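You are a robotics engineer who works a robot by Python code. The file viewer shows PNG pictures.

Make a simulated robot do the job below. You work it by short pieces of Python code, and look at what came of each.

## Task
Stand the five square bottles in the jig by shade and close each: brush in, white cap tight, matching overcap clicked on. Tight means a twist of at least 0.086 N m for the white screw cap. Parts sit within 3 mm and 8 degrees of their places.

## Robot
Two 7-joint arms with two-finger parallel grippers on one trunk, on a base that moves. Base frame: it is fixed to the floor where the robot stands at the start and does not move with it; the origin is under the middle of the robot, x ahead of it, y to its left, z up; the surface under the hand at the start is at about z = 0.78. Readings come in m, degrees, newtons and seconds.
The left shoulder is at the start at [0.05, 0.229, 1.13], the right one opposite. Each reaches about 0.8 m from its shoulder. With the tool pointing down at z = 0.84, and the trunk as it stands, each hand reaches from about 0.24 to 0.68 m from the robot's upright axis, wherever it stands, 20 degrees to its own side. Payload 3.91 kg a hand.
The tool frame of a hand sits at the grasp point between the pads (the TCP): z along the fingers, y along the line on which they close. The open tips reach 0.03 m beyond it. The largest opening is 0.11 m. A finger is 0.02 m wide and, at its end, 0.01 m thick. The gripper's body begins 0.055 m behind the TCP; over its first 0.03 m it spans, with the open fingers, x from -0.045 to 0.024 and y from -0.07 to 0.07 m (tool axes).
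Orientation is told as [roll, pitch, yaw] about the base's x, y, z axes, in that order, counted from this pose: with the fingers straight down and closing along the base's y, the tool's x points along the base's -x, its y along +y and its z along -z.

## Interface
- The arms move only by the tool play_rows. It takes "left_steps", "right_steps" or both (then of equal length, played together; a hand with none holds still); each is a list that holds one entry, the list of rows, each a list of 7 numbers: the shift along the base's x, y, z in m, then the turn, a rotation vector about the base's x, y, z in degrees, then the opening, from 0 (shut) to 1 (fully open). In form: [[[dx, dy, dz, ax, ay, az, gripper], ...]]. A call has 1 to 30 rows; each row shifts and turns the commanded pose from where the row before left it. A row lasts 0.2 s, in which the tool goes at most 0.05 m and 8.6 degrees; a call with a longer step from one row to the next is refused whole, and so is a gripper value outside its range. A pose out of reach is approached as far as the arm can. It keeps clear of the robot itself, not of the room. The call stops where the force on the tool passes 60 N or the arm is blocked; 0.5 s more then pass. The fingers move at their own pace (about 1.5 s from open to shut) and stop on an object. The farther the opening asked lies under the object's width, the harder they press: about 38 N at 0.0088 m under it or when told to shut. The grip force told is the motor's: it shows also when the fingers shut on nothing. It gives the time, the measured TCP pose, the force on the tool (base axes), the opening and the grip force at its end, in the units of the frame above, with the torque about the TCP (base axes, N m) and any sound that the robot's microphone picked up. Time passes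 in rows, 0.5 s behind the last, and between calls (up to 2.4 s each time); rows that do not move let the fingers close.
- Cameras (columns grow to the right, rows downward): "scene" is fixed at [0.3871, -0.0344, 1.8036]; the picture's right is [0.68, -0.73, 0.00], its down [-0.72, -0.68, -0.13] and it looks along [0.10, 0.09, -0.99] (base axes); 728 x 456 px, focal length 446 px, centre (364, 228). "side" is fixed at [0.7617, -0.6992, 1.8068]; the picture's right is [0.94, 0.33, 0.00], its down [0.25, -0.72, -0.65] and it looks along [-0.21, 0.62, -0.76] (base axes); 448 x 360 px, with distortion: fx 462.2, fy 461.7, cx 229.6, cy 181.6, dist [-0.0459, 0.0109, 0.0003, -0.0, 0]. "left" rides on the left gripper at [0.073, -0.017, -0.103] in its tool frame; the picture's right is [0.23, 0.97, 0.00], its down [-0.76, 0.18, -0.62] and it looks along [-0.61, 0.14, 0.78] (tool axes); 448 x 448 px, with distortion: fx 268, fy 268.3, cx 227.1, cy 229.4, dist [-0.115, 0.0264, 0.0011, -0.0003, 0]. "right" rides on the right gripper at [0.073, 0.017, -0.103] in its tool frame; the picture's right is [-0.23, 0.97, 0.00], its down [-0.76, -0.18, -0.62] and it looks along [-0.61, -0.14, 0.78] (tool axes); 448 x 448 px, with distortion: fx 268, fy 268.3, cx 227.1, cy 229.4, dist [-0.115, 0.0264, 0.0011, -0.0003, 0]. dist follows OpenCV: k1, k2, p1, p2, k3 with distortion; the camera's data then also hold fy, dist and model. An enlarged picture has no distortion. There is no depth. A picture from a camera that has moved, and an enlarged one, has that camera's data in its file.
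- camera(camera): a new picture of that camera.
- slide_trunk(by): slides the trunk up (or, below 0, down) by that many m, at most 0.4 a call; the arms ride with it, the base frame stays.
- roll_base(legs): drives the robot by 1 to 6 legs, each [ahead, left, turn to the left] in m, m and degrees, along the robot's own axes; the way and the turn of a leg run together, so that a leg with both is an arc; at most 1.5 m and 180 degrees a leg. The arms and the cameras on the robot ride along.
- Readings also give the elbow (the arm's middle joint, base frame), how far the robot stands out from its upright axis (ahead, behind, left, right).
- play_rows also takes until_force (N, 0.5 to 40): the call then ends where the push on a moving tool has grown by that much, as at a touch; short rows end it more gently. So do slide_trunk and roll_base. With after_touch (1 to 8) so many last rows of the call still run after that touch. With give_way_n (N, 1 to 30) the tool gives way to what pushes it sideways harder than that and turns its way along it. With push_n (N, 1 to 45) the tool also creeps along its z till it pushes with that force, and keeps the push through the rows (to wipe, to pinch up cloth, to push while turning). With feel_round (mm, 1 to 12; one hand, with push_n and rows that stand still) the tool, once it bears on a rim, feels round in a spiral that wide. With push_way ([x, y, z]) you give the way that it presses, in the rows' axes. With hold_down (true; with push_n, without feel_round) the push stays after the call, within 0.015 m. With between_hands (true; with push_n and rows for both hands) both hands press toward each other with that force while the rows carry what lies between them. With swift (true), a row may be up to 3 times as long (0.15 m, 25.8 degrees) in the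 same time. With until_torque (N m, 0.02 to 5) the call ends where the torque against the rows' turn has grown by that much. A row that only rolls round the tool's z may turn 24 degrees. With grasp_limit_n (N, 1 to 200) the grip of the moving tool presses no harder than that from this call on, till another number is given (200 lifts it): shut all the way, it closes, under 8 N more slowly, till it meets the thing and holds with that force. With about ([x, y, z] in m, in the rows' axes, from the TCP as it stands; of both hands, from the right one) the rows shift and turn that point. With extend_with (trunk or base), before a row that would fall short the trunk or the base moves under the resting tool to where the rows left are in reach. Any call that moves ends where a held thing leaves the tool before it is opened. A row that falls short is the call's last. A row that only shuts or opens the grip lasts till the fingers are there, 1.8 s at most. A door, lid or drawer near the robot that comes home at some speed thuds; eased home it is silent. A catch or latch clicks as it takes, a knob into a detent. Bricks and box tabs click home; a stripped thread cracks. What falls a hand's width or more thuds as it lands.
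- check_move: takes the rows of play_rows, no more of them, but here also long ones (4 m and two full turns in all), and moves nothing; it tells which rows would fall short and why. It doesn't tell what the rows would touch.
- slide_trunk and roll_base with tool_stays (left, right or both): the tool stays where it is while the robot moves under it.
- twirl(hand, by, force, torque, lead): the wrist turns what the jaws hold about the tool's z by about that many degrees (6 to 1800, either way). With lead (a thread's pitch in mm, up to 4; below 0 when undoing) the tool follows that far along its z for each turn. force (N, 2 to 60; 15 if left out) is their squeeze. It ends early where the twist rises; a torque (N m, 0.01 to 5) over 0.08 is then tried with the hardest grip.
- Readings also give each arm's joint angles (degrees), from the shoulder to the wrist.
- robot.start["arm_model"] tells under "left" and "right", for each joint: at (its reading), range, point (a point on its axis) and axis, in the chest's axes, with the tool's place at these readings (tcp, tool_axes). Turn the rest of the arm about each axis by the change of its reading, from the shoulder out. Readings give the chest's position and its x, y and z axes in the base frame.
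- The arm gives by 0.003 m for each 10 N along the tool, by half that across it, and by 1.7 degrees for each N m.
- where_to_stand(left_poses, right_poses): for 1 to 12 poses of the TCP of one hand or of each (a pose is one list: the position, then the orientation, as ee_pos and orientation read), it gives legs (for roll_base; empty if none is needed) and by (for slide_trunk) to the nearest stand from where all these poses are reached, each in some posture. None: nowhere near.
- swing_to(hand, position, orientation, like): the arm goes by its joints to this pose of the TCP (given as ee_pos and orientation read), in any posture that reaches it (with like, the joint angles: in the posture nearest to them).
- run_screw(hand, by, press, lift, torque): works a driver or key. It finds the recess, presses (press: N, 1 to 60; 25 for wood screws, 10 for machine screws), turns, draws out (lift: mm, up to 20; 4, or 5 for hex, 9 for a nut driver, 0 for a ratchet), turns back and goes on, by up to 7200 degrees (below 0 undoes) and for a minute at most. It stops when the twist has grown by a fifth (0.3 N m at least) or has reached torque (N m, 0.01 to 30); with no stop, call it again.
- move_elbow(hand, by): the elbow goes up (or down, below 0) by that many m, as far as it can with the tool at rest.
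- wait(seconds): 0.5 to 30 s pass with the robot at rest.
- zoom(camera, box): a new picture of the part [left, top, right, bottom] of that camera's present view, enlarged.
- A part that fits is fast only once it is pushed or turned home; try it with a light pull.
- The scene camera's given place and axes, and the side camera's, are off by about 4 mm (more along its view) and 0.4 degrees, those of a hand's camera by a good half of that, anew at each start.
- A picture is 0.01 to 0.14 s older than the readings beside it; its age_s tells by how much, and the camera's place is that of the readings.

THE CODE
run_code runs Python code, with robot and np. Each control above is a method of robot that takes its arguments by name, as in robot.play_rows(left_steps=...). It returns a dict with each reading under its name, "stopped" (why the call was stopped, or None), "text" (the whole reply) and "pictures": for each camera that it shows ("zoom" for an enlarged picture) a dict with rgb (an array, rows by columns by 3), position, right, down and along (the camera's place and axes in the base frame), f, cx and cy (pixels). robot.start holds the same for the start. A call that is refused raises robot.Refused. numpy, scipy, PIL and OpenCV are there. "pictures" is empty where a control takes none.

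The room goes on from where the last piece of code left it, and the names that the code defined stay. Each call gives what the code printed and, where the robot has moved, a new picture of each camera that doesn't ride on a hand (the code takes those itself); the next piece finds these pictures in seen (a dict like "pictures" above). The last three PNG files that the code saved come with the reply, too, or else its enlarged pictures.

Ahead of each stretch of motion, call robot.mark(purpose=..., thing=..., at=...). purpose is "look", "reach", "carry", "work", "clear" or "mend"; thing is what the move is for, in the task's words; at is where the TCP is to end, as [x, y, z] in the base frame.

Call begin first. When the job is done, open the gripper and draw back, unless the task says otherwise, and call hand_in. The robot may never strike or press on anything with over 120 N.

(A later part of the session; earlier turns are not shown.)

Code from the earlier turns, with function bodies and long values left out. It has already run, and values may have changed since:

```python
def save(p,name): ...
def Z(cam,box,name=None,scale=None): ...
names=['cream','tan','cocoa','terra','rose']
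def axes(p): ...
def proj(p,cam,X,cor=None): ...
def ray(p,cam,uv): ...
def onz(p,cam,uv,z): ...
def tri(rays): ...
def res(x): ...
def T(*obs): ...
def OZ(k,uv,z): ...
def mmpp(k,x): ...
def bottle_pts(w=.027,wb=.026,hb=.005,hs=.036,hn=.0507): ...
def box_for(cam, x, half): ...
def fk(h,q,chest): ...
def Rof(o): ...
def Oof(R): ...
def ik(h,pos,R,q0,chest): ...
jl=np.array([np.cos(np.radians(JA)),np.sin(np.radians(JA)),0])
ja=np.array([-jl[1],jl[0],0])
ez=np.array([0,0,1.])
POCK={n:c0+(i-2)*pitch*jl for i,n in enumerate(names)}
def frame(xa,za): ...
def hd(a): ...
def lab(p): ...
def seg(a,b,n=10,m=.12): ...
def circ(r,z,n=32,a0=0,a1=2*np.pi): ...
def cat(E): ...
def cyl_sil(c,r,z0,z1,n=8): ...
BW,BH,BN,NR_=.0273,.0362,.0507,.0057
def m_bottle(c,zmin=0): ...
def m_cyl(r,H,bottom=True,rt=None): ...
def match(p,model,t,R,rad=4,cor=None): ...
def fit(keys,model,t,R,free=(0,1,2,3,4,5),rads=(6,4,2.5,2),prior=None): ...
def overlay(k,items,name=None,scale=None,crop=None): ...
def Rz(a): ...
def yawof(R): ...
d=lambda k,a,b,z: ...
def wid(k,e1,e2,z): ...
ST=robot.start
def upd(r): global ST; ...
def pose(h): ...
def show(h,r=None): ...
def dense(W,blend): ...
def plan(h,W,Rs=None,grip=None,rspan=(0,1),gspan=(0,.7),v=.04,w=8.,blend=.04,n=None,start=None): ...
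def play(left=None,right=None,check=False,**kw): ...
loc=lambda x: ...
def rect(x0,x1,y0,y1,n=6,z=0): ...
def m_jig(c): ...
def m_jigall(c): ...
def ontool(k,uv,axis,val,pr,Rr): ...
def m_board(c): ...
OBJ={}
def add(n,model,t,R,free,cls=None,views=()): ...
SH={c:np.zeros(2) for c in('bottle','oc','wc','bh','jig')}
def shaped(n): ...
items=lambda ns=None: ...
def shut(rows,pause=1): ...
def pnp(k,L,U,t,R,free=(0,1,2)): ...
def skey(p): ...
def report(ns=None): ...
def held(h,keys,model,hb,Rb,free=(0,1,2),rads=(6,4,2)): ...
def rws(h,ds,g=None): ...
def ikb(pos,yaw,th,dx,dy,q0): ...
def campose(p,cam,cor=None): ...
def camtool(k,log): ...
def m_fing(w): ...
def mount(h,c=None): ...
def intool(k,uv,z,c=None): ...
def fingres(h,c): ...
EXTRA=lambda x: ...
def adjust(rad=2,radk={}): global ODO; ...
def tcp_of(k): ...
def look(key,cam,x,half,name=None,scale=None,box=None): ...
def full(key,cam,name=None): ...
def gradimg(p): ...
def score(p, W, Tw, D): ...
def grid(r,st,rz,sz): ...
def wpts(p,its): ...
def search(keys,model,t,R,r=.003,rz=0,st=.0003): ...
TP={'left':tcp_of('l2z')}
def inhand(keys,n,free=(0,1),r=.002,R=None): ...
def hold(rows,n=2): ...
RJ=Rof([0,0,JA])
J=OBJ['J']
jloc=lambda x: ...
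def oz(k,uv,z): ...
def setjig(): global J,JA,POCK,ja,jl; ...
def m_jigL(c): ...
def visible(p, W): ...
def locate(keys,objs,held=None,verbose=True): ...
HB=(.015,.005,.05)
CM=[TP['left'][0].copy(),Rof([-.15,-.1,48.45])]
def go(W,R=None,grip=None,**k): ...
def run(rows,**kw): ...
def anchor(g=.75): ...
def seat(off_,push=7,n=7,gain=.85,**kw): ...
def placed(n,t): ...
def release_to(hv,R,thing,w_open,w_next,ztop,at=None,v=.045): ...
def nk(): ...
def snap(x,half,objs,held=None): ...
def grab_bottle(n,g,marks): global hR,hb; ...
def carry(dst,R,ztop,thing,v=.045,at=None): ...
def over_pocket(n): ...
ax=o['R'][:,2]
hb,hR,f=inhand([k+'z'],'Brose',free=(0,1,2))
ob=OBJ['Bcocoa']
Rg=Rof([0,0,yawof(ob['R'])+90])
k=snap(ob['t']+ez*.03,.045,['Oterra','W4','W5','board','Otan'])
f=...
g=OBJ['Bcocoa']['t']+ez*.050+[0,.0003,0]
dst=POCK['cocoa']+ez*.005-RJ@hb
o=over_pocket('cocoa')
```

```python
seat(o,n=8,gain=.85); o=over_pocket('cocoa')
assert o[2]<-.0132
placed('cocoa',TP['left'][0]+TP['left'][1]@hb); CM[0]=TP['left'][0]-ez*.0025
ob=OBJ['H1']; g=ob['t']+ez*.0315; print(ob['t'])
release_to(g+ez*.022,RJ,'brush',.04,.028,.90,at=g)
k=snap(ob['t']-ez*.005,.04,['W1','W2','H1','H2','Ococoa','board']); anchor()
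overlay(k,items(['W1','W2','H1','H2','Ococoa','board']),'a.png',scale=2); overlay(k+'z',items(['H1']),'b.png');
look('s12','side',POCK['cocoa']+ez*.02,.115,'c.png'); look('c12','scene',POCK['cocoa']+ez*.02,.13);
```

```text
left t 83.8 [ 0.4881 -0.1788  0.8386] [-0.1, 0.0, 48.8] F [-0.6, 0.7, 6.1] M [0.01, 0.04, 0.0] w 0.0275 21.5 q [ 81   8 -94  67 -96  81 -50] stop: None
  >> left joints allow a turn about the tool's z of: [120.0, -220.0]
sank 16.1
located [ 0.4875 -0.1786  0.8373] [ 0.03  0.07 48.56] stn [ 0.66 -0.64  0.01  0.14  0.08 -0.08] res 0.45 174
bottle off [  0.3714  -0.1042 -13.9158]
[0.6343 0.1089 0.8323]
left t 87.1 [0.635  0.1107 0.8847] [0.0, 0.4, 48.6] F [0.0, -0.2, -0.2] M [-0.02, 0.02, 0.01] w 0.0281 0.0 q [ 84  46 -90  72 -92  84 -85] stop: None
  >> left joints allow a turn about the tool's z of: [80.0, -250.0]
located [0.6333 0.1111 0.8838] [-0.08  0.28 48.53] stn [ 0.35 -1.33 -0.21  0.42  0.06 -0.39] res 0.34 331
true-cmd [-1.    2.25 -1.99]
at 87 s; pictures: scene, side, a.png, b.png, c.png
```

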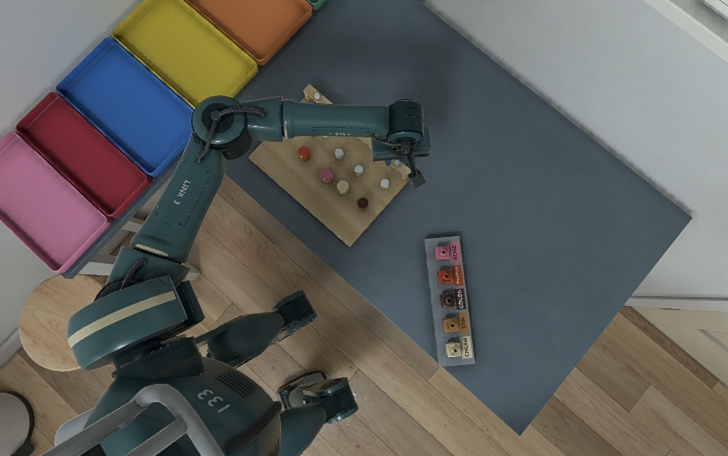

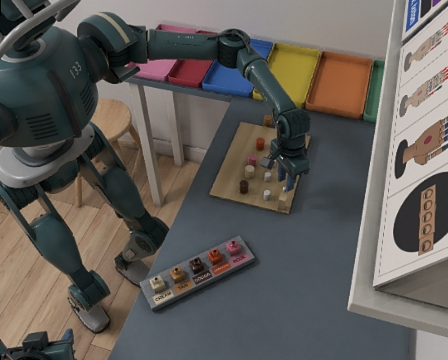

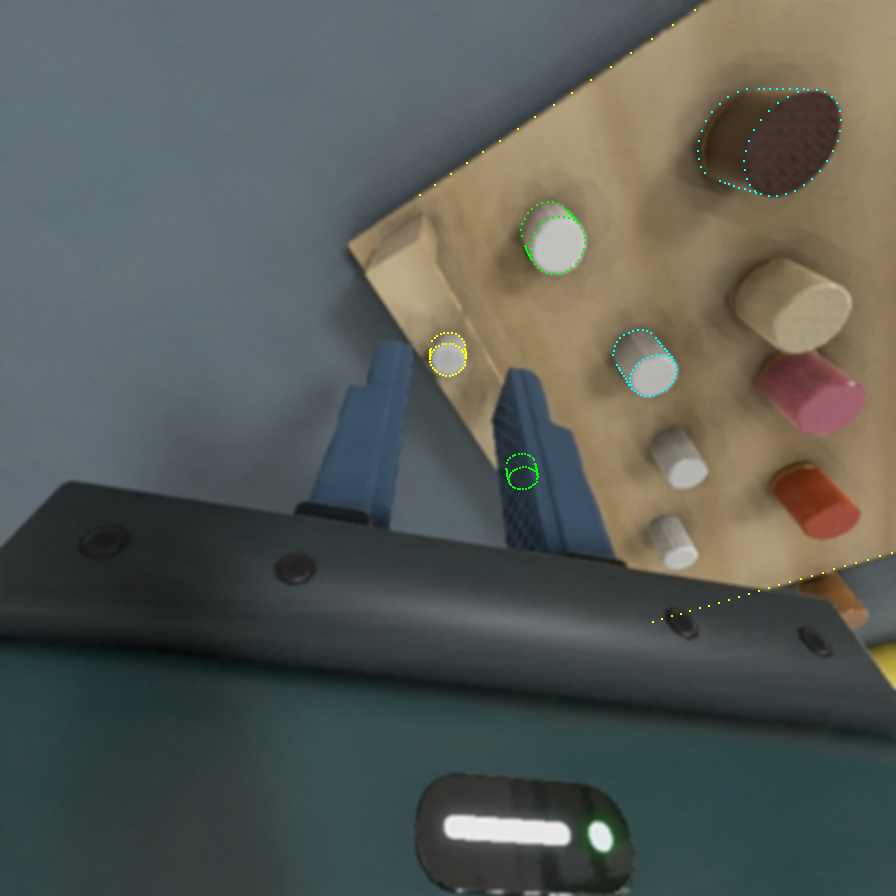

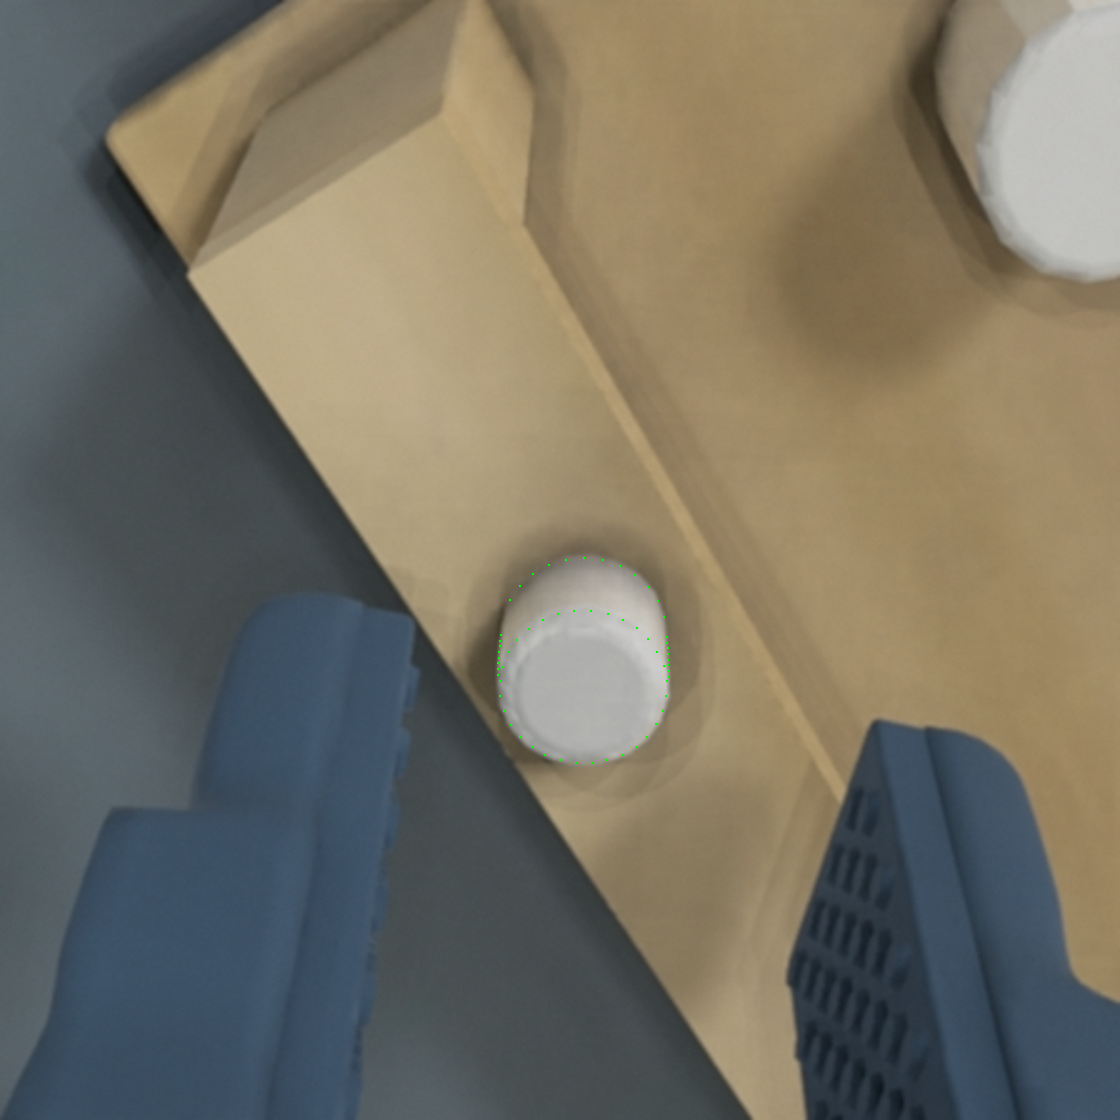

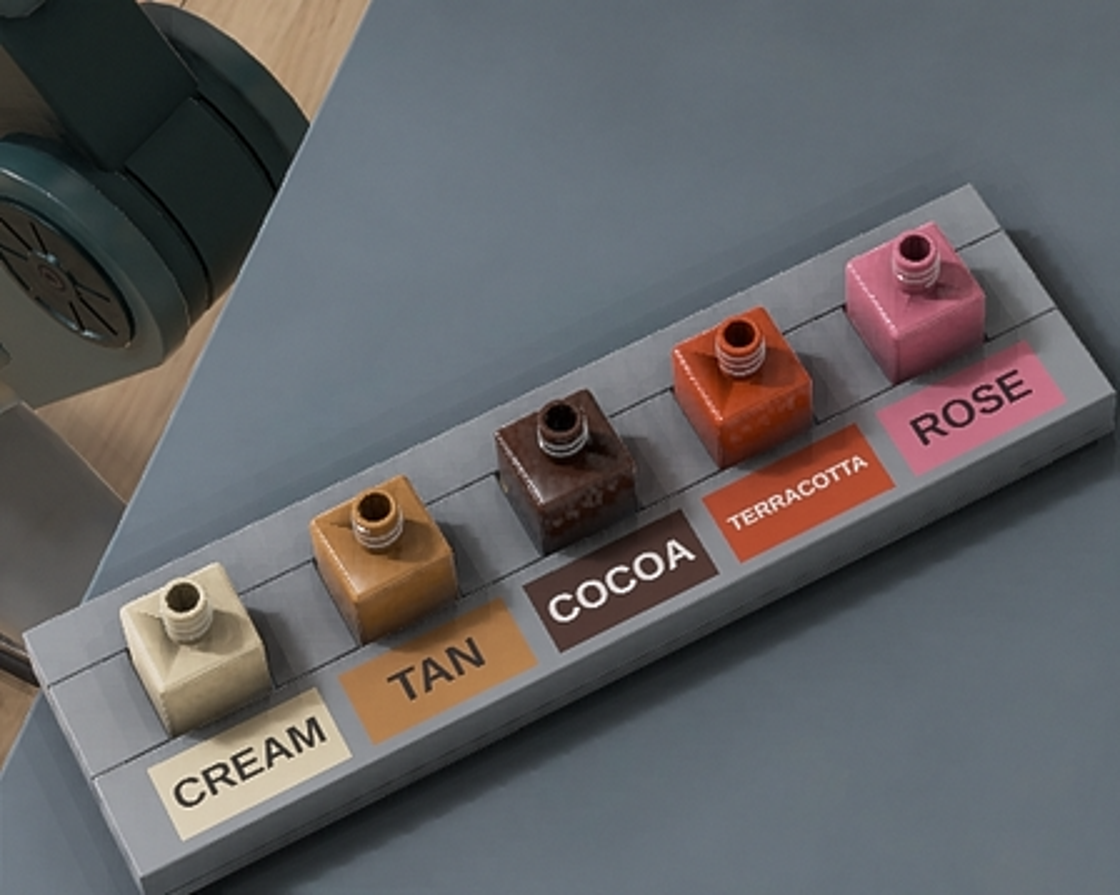

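```python
for n in names:
    ob=OBJ['B'+n]; f=fit(['s12','c12'],shaped('B'+n),ob['t'],ob['R'],(0,1,2),rads=(2,2)); print(n,(f[0]-POCK[n])@J['R']*1000,(ob['t']-POCK[n])@J['R']*1000,round(f[2],2))
ob=OBJ['H1']; g=ob['t']+ez*.032
run(shut(go([g+ez*.010,g],None,.022,v=.010)),grasp_limit_n=15)
HH=(.007,.02,.033)
k=snap(ob['t'],.03,['W1','W2','W3','Ococoa','Ocream','board'],HH); anchor(.5)
hb,hR,f=inhand([k+'z'],'H1'); overlay(k+'z',[(shaped('H1'),f[0],f[1])],'a.png',scale=2); look('s13','side',ob['t'],.04,'b.png');
```

```text
cream [ -0.0675   0.3666 -13.6741] [  0.4251  -0.028  -13.6877] 0.28
tan [  0.0225   0.0622 -13.6275] [  0.0608  -0.0215 -13.6877] 0.33
cocoa [  0.0715  -0.1524 -13.5212] [  0.3714  -0.1042 -13.6877] 0.65
terra [ -0.2319  -0.2459 -14.1712] [ -0.0177  -0.0109 -13.6877] 0.48
rose [  0.2445   0.3463 -13.8593] [  0.474    0.2095 -13.6877] 0.37
left t 89.1 [0.6356 0.1074 0.8662] [0.0, 0.4, 48.8] F [0.0, -0.6, 0.1] M [0.02, 0.0, -0.03] w 0.0108 14.7 q [ 82  45 -91  70 -93  82 -85] stop: None
  >> left joints allow a turn about the tool's z of: [80.0, -250.0]
located [0.6348 0.1082 0.8657] [ 0.03  0.37 48.61] stn [0.89 0.27 0.09 0.05 0.24 0.04] res 0.29 303
true-cmd [ 0.47 -0.68  1.49]
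moved [ 0.7118 -0.413   0.    ] in tool [-0.5771 -0.0252 33.4825] 0.0 0.84
at 89 s; pictures: scene, side, a.png, b.png
```

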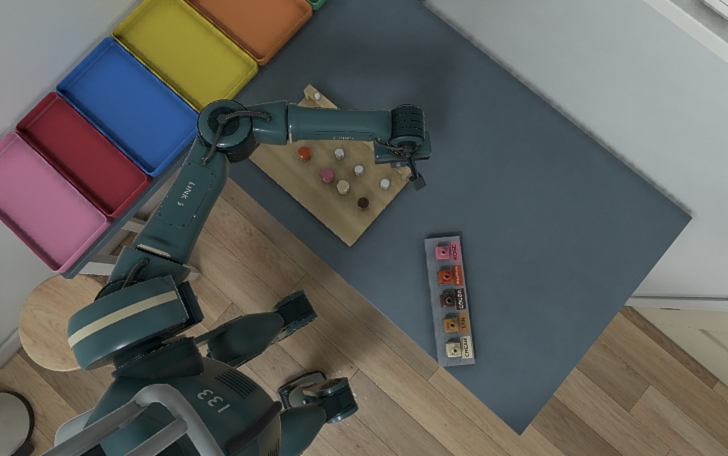

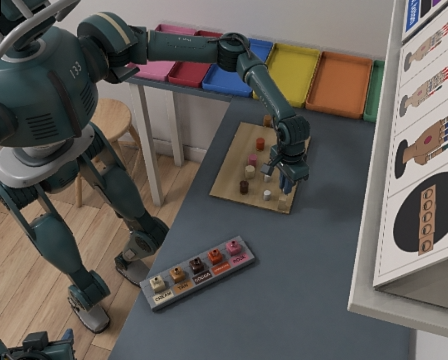

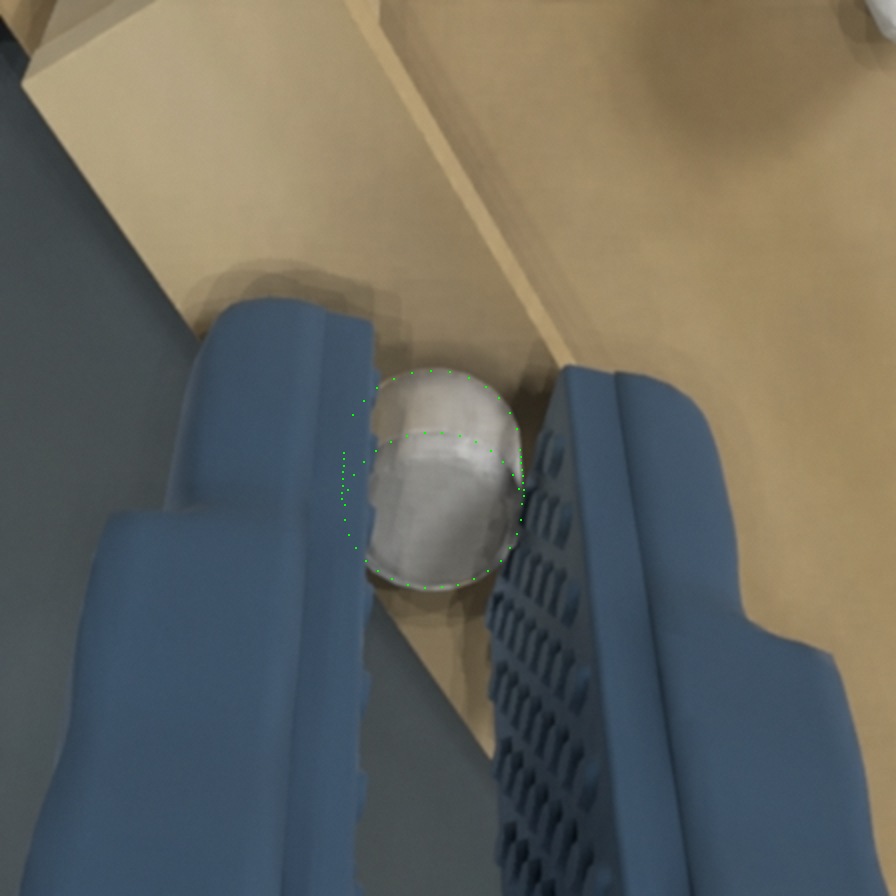

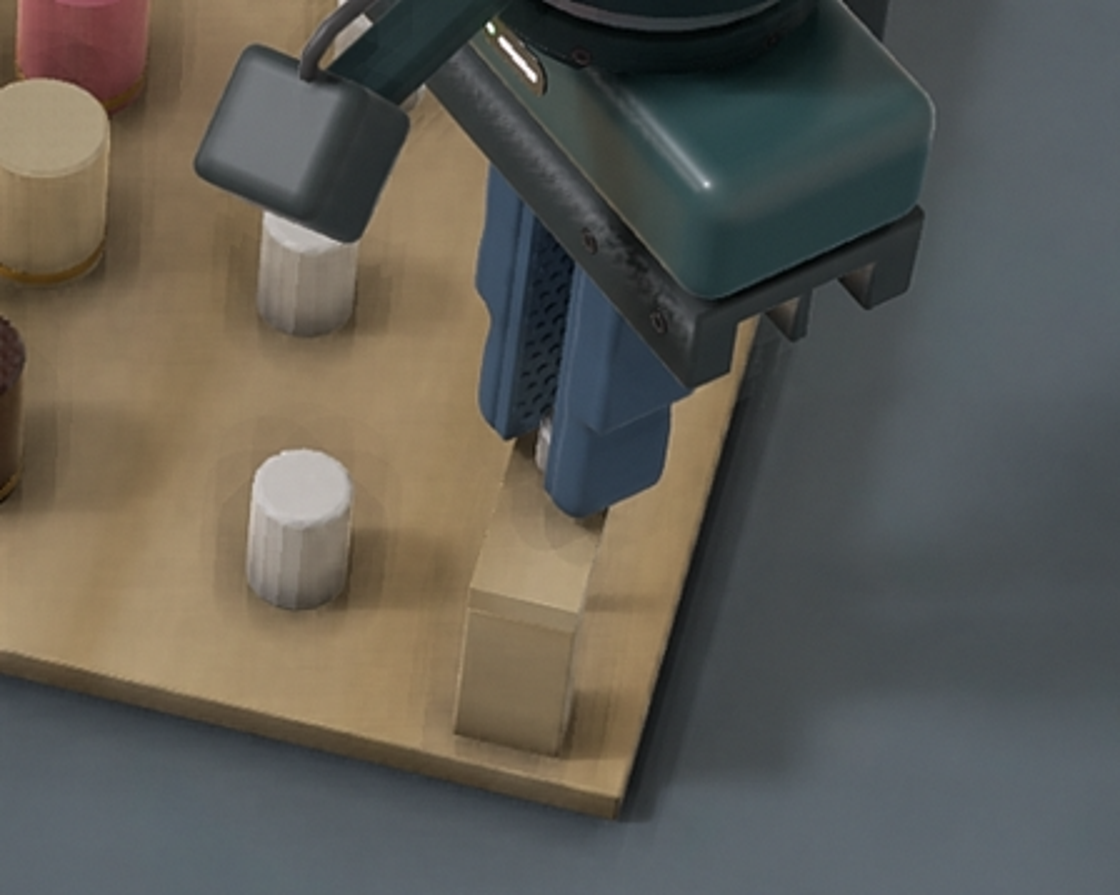

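```python
NECKZ=BN*(1+SH['bottle'][1])
for n in names:
    ob=OBJ['B'+n]; f=fit(['s12','c12'],shaped('B'+n),ob['t'],ob['R'],(0,1),rads=(2,2)); ob['t']=(f[0]+ob['t'])/2
neck=lambda n:OBJ['B'+n]['t']+ez*NECKZ
def carry_brush(n):
    dst=neck(n)+ez*(.0425+.007)-RJ@hb; t=CM[0]; robot.mark(purpose='carry',thing='brush',at=list(map(float,dst-ez*.0495)))
    run(go([np.r_[t[:2],.945],np.r_[dst[:2],.945],dst],RJ,v=.04,blend=.028))
carry_brush('cream')
k=snap(neck('cream')+ez*.02,.045,['JL','Bcream','Btan'],(.007,.02,.08))
tp,Rp=TP['left']; print('off',(tp+Rp@hb-neck('cream'))@J['R']*1000,(tp-CM[0])*1000)
def m_axis(c): return seg([0,0,-.0425],[0,0,0],18,0)
its=items(['JL','Bcream'])+[(m_axis,tp+Rp@hb,np.eye(3)),(shaped('H1'),tp+Rp@hb,np.eye(3))]
overlay(k+'z',its,'a.png'); look('s14','side',neck('cream')+ez*.02,.04); overlay('s14',its,'b.png');
```

```text
left t 92.6 [ 0.4185 -0.2599  0.9213] [0.2, 0.1, 48.7] F [0.6, -0.4, -0.9] M [0.0, -0.02, 0.03] w 0.0107 14.5 q [ 88  -6 -91  63 -91  88 -42] stop: None
  >> left joints allow a turn about the tool's z of: [130.0, -210.0]
located [ 0.4177 -0.258   0.9204] [ 0.12  0.18 48.68] stn [ 0.69  0.55  0.94 -0.33  0.26 -0.04] res 0.36 404
off [-2.6208 -0.2949 49.5839] [-1.3922 -2.1304  0.0854]
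at 93 s; pictures: scene, side, a.png, b.png
```

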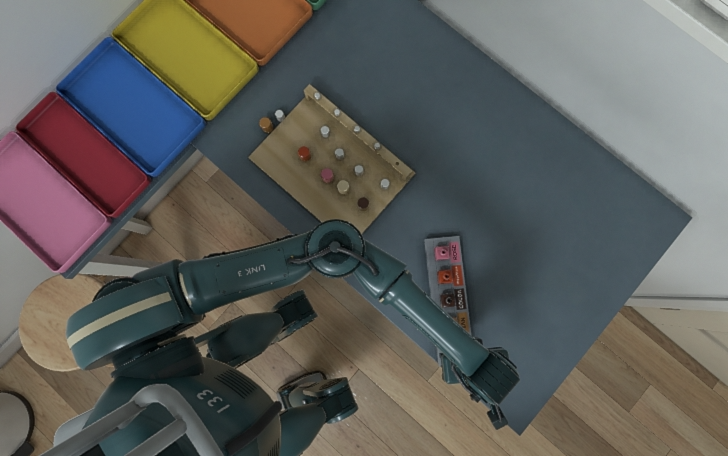

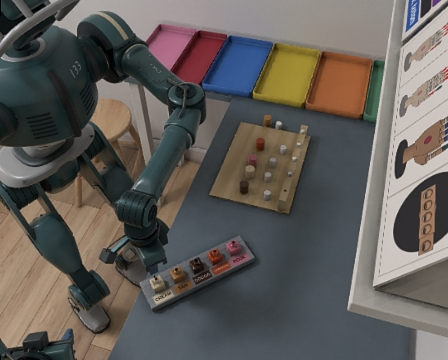

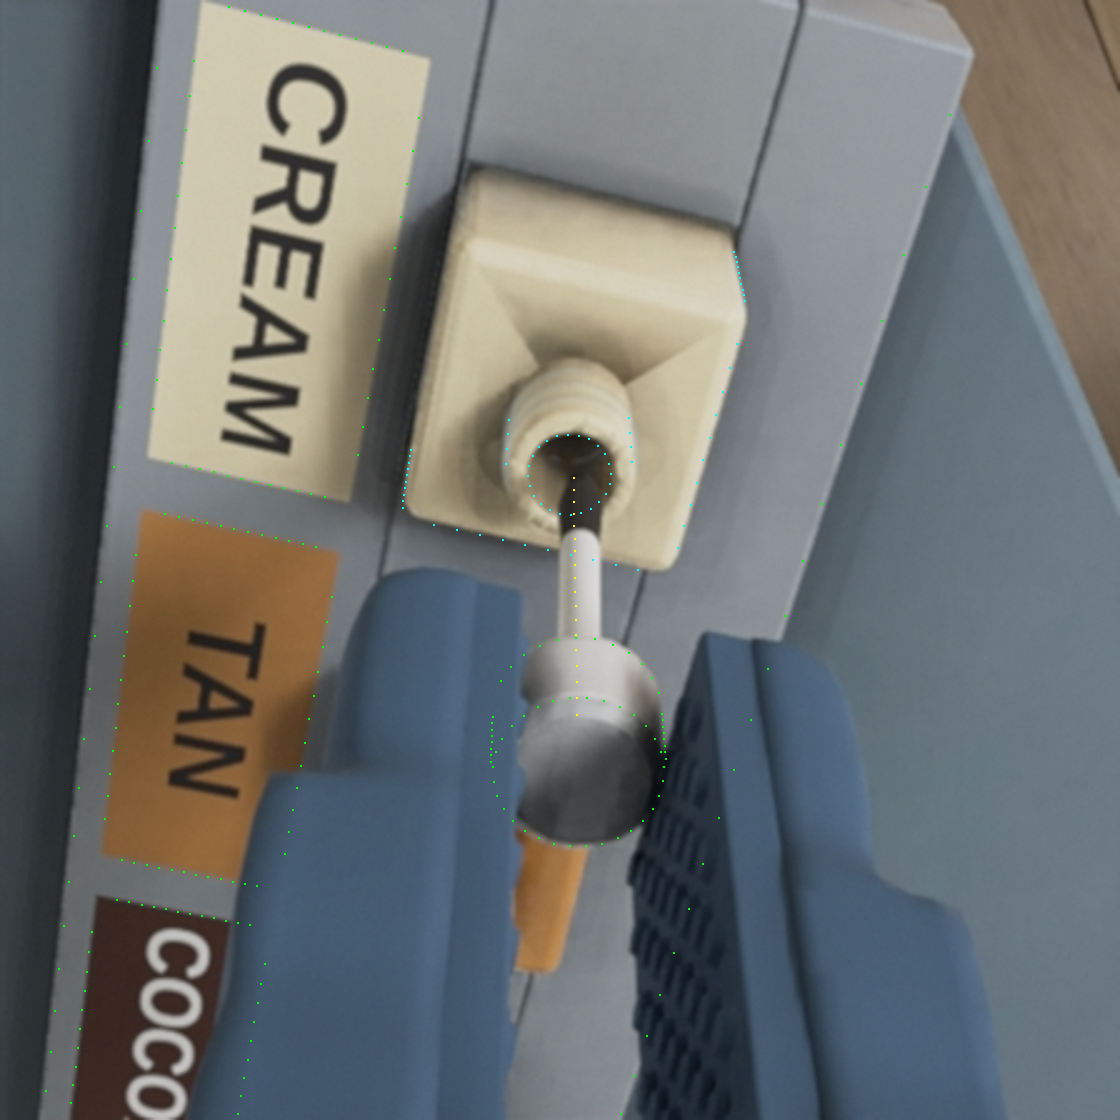

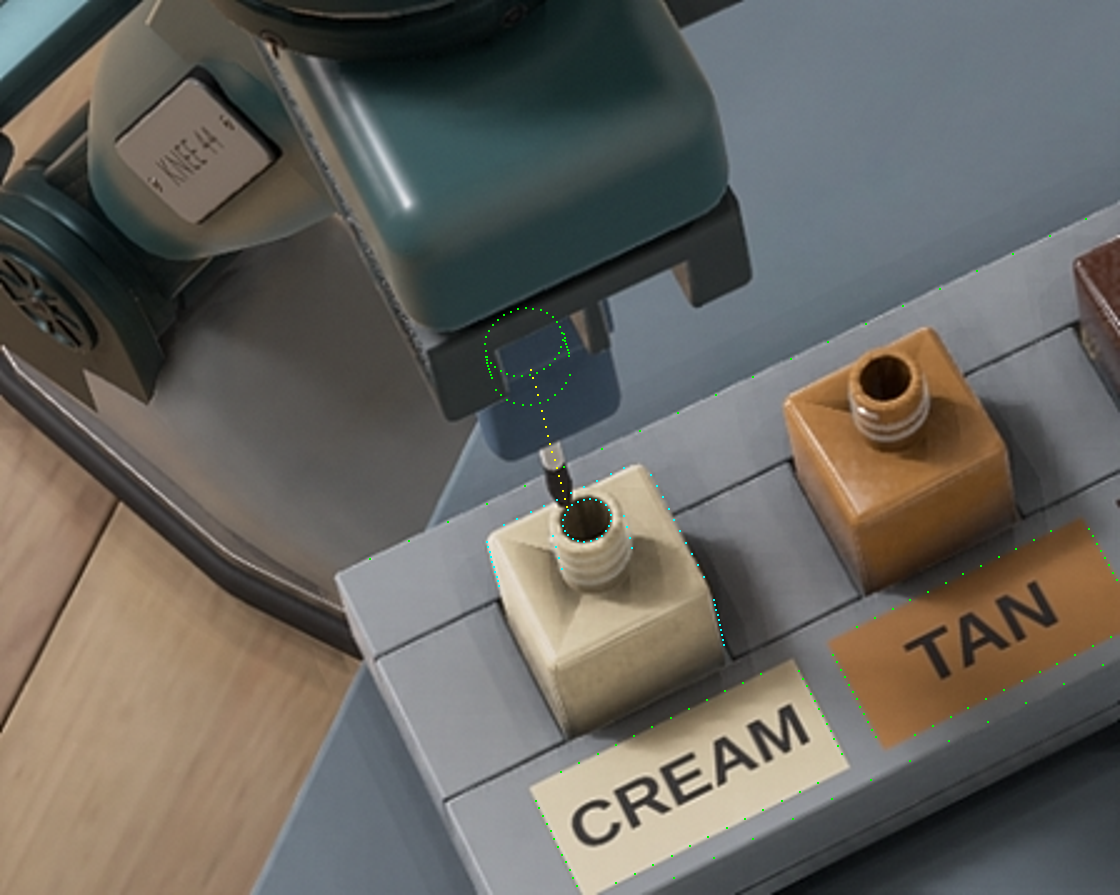

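```python
def dip(o,extra=.003,uf=4,gain=.85):
    d_=-o*gain; d_[2]=-.002; rest=o[2]-.002+extra; n=int(np.ceil(rest/.005))
    return run(rws('left',[d_]+[-ez*rest/n]*n),until_force=uf)
o=tp+Rp@hb-neck('cream')+ja*.0004
dip(o)
k=snap(neck('cream'),.035,['JL','Bcream'],HH)
tp,Rp=TP['left']; print('off',(tp+Rp@hb-neck('cream'))@J['R']*1000)
overlay(k+'z',items(['JL','Bcream'])+[(shaped('H1'),tp+Rp@hb,np.eye(3))],'a.png');
```

```text
left t 95.6 [ 0.4205 -0.2567  0.8704] [0.2, 0.2, 48.7] F [-0.7, 0.1, 0.9] M [0.01, -0.02, -0.01] w 0.0107 14.1 q [ 84  -6 -94  62 -94  84 -43] stop: stopped in row 12 (left hand): the force on the tool changed by as much as was asked; the commanded pose now lies on the row's line, as far along as the tool got
  >> left joints allow a turn about the tool's z of: [130.0, -210.0] | stopped in row 12 (left hand): the force on the tool changed by as much as was asked; the commanded pose now lies on the row's line, as far along as the tool got
located [ 0.4206 -0.2562  0.8714] [ 0.07  0.12 48.68] stn [-0.49  0.12 -0.14 -0.16 -0.18 -0.16] res 0.24 180
off [ 0.6547 -1.3657  0.5828]
at 96 s; pictures: scene, side, a.png
```

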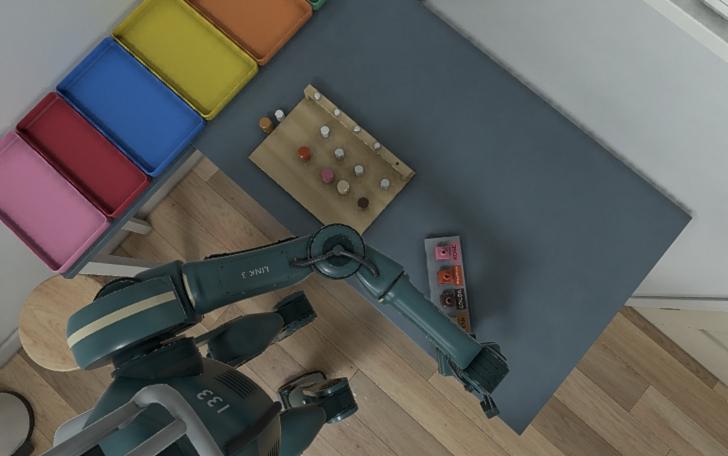

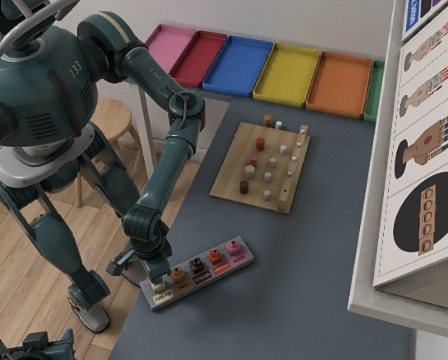

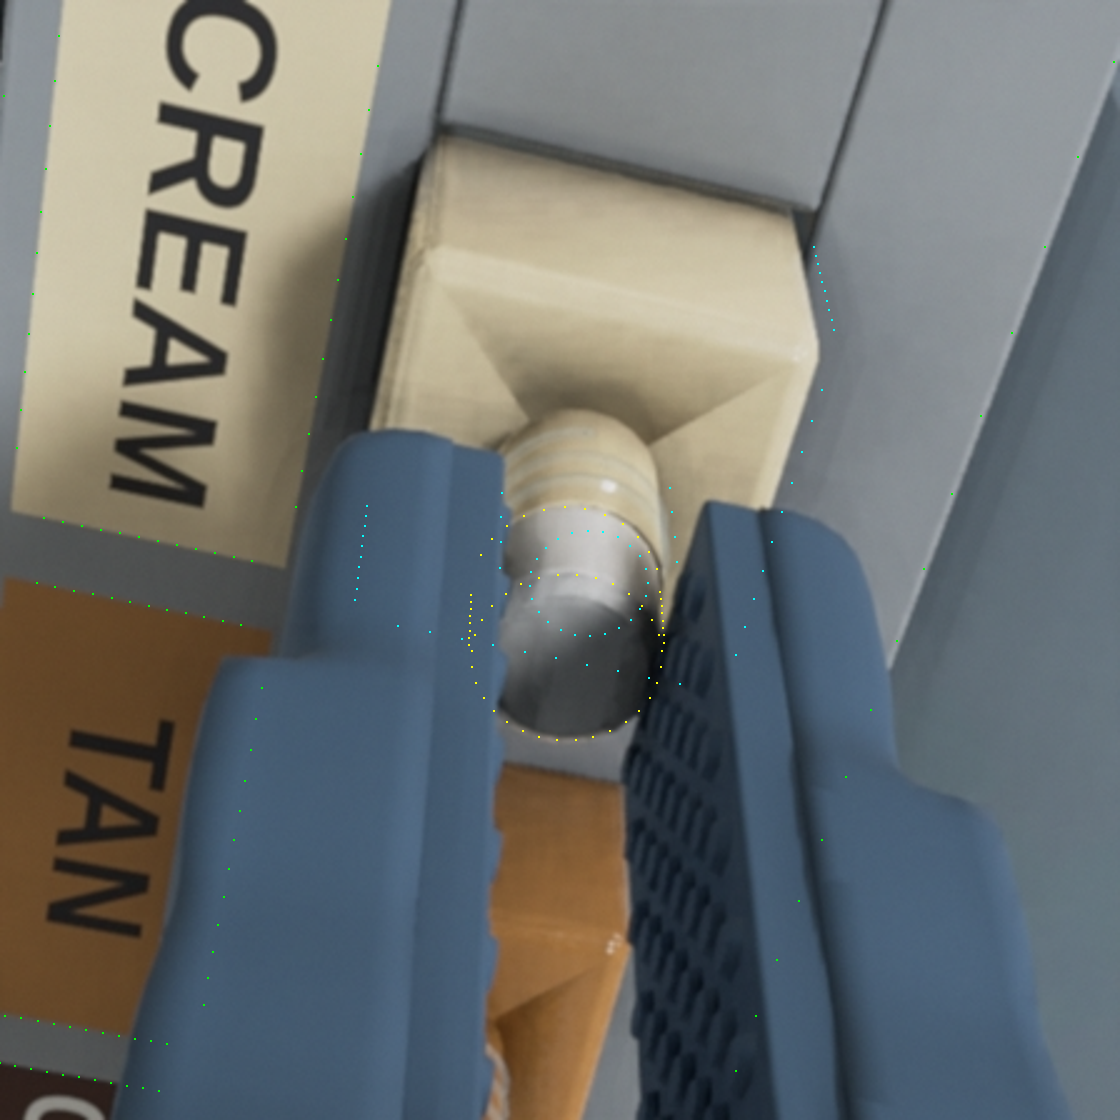

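```python
robot.mark(purpose='work',thing='brush',at=tp.tolist())
z0=tp[2]
run(rws('left',[ja*.0009-jl*.0003,ez*0,ez*0]),push_n=10)
k=snap(neck('cream'),.035,['JL'],HH)
tp,Rp=TP['left']; print('off',(tp+Rp@hb-neck('cream'))@J['R']*1000)
overlay(k+'z',items(['JL','Bcream'])+[(shaped('H1'),tp+Rp@hb,np.eye(3))],'a.png');
```

```text
left t 96.4 [ 0.4202 -0.2566  0.8702] [-0.1, 0.2, 48.8] F [0.6, 1.5, 10.0] M [0.05, -0.02, -0.02] w 0.0107 13.9 q [ 84  -6 -94  62 -94  84 -43] stop: None
  >> left joints allow a turn about the tool's z of: [130.0, -210.0]
located [ 0.4205 -0.256   0.8707] [-0.05  0.14 48.69] stn [-0.56 -0.46  0.39 -0.05 -0.18 -0.12] res 0.22 161
off [ 0.7447 -1.189  -0.1146]
at 96 s; pictures: scene, side, a.png
```

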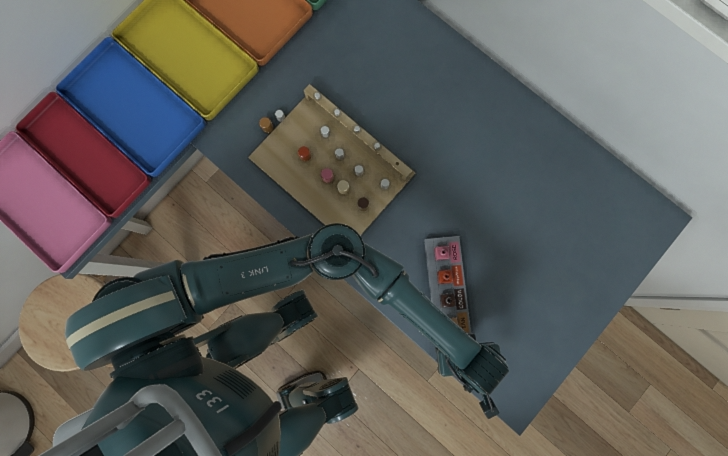

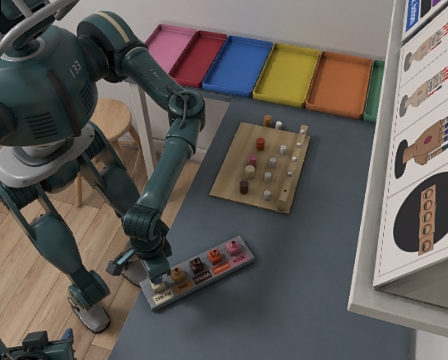

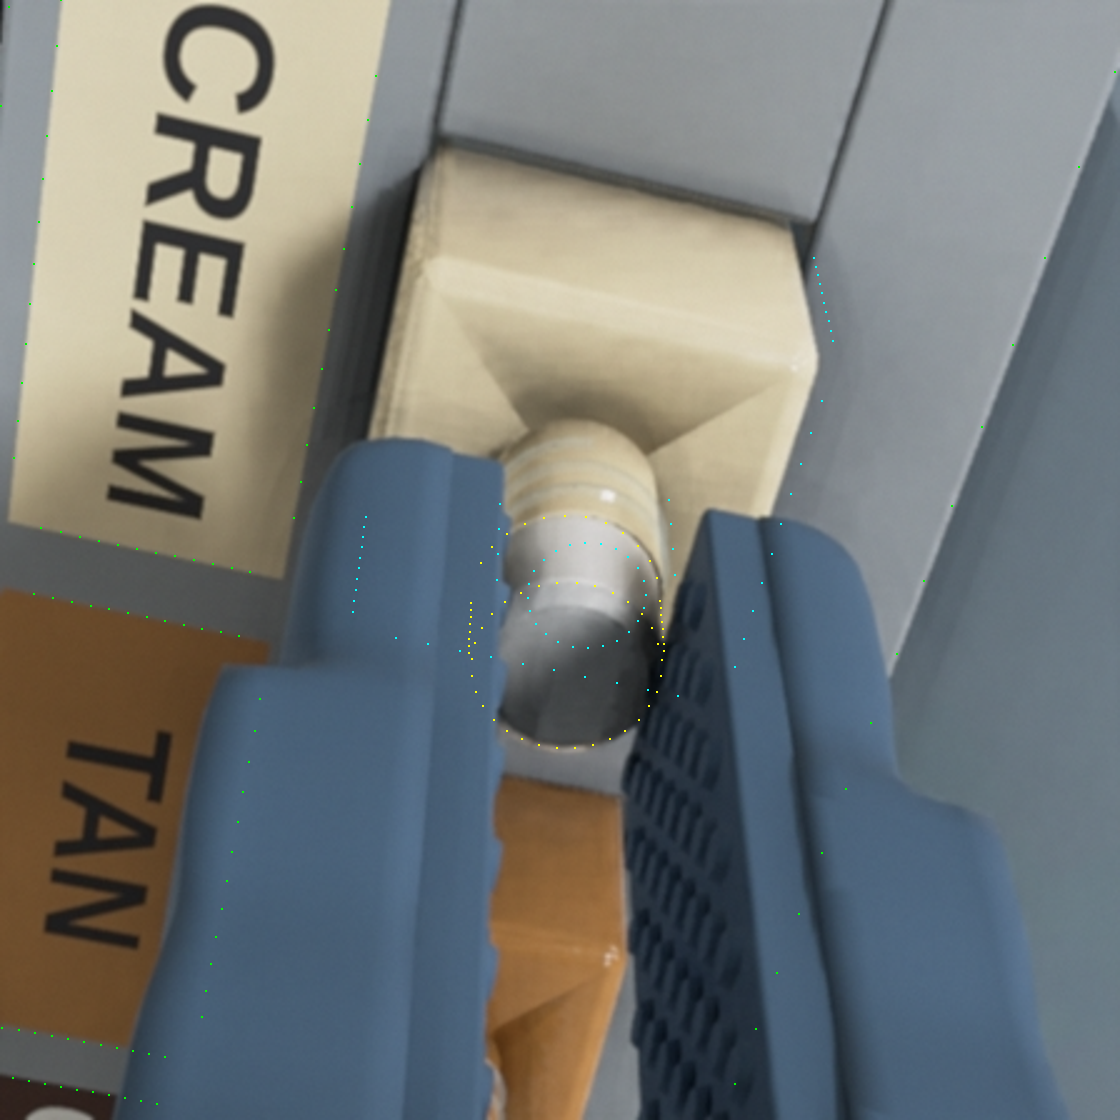

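```python
def marks_for(skip=()): return [n for n in OBJ if n[0] in'WOH' and n not in skip and not OBJ[n].get('gone')]+['board']
def to_brush(i,w_open=.024,dz=-.003):
    ob=OBJ[f'H{i}']; g=ob['t']+ez*.0318; CM[0]=TP['left'][0]+ez*dz
    release_to(g+ez*.02,RJ,'brush',w_open,.028,.897,at=g)
    k=snap(ob['t']-ez*.005,.04,marks_for()); anchor()
    t=search([k+'z'],shaped(f'H{i}'),ob['t'],ob['R'],.0015); f=fit([k+'z'],shaped(f'H{i}'),t,ob['R'],(0,1),rads=(3,2)); print('brush at',(f[0]-ob['t'])*1000,round(f[2],2)); ob['t']=f[0]
    return k
OBJ['H1']['gone']=1
k=to_brush(2); overlay(k,items(marks_for()),'a.png',scale=2)
look('s15','side',neck('cream'),.03,'b.png'); look('c15','scene',neck('cream'),.03,'c.png');
```

```text
left t 100.0 [0.6317 0.1702 0.8809] [-0.1, 0.1, 48.7] F [0.2, 0.2, -0.4] M [0.0, -0.01, -0.02] w 0.0276 0.0 q [ 86  54 -94  75 -90  82 -90] stop: None
  >> left joints allow a turn about the tool's z of: [80.0, -260.0]
located [0.6309 0.1709 0.8814] [-0.16  0.05 48.58] stn [ 0.61 -0.18  0.46  0.01 -0.07  0.07] res 0.31 593
true-cmd [-1.5   2.06 -2.66]
brush at [0.0838 0.061  0.    ] 0.33
at 100 s; pictures: scene, side, a.png, b.png, c.png
```

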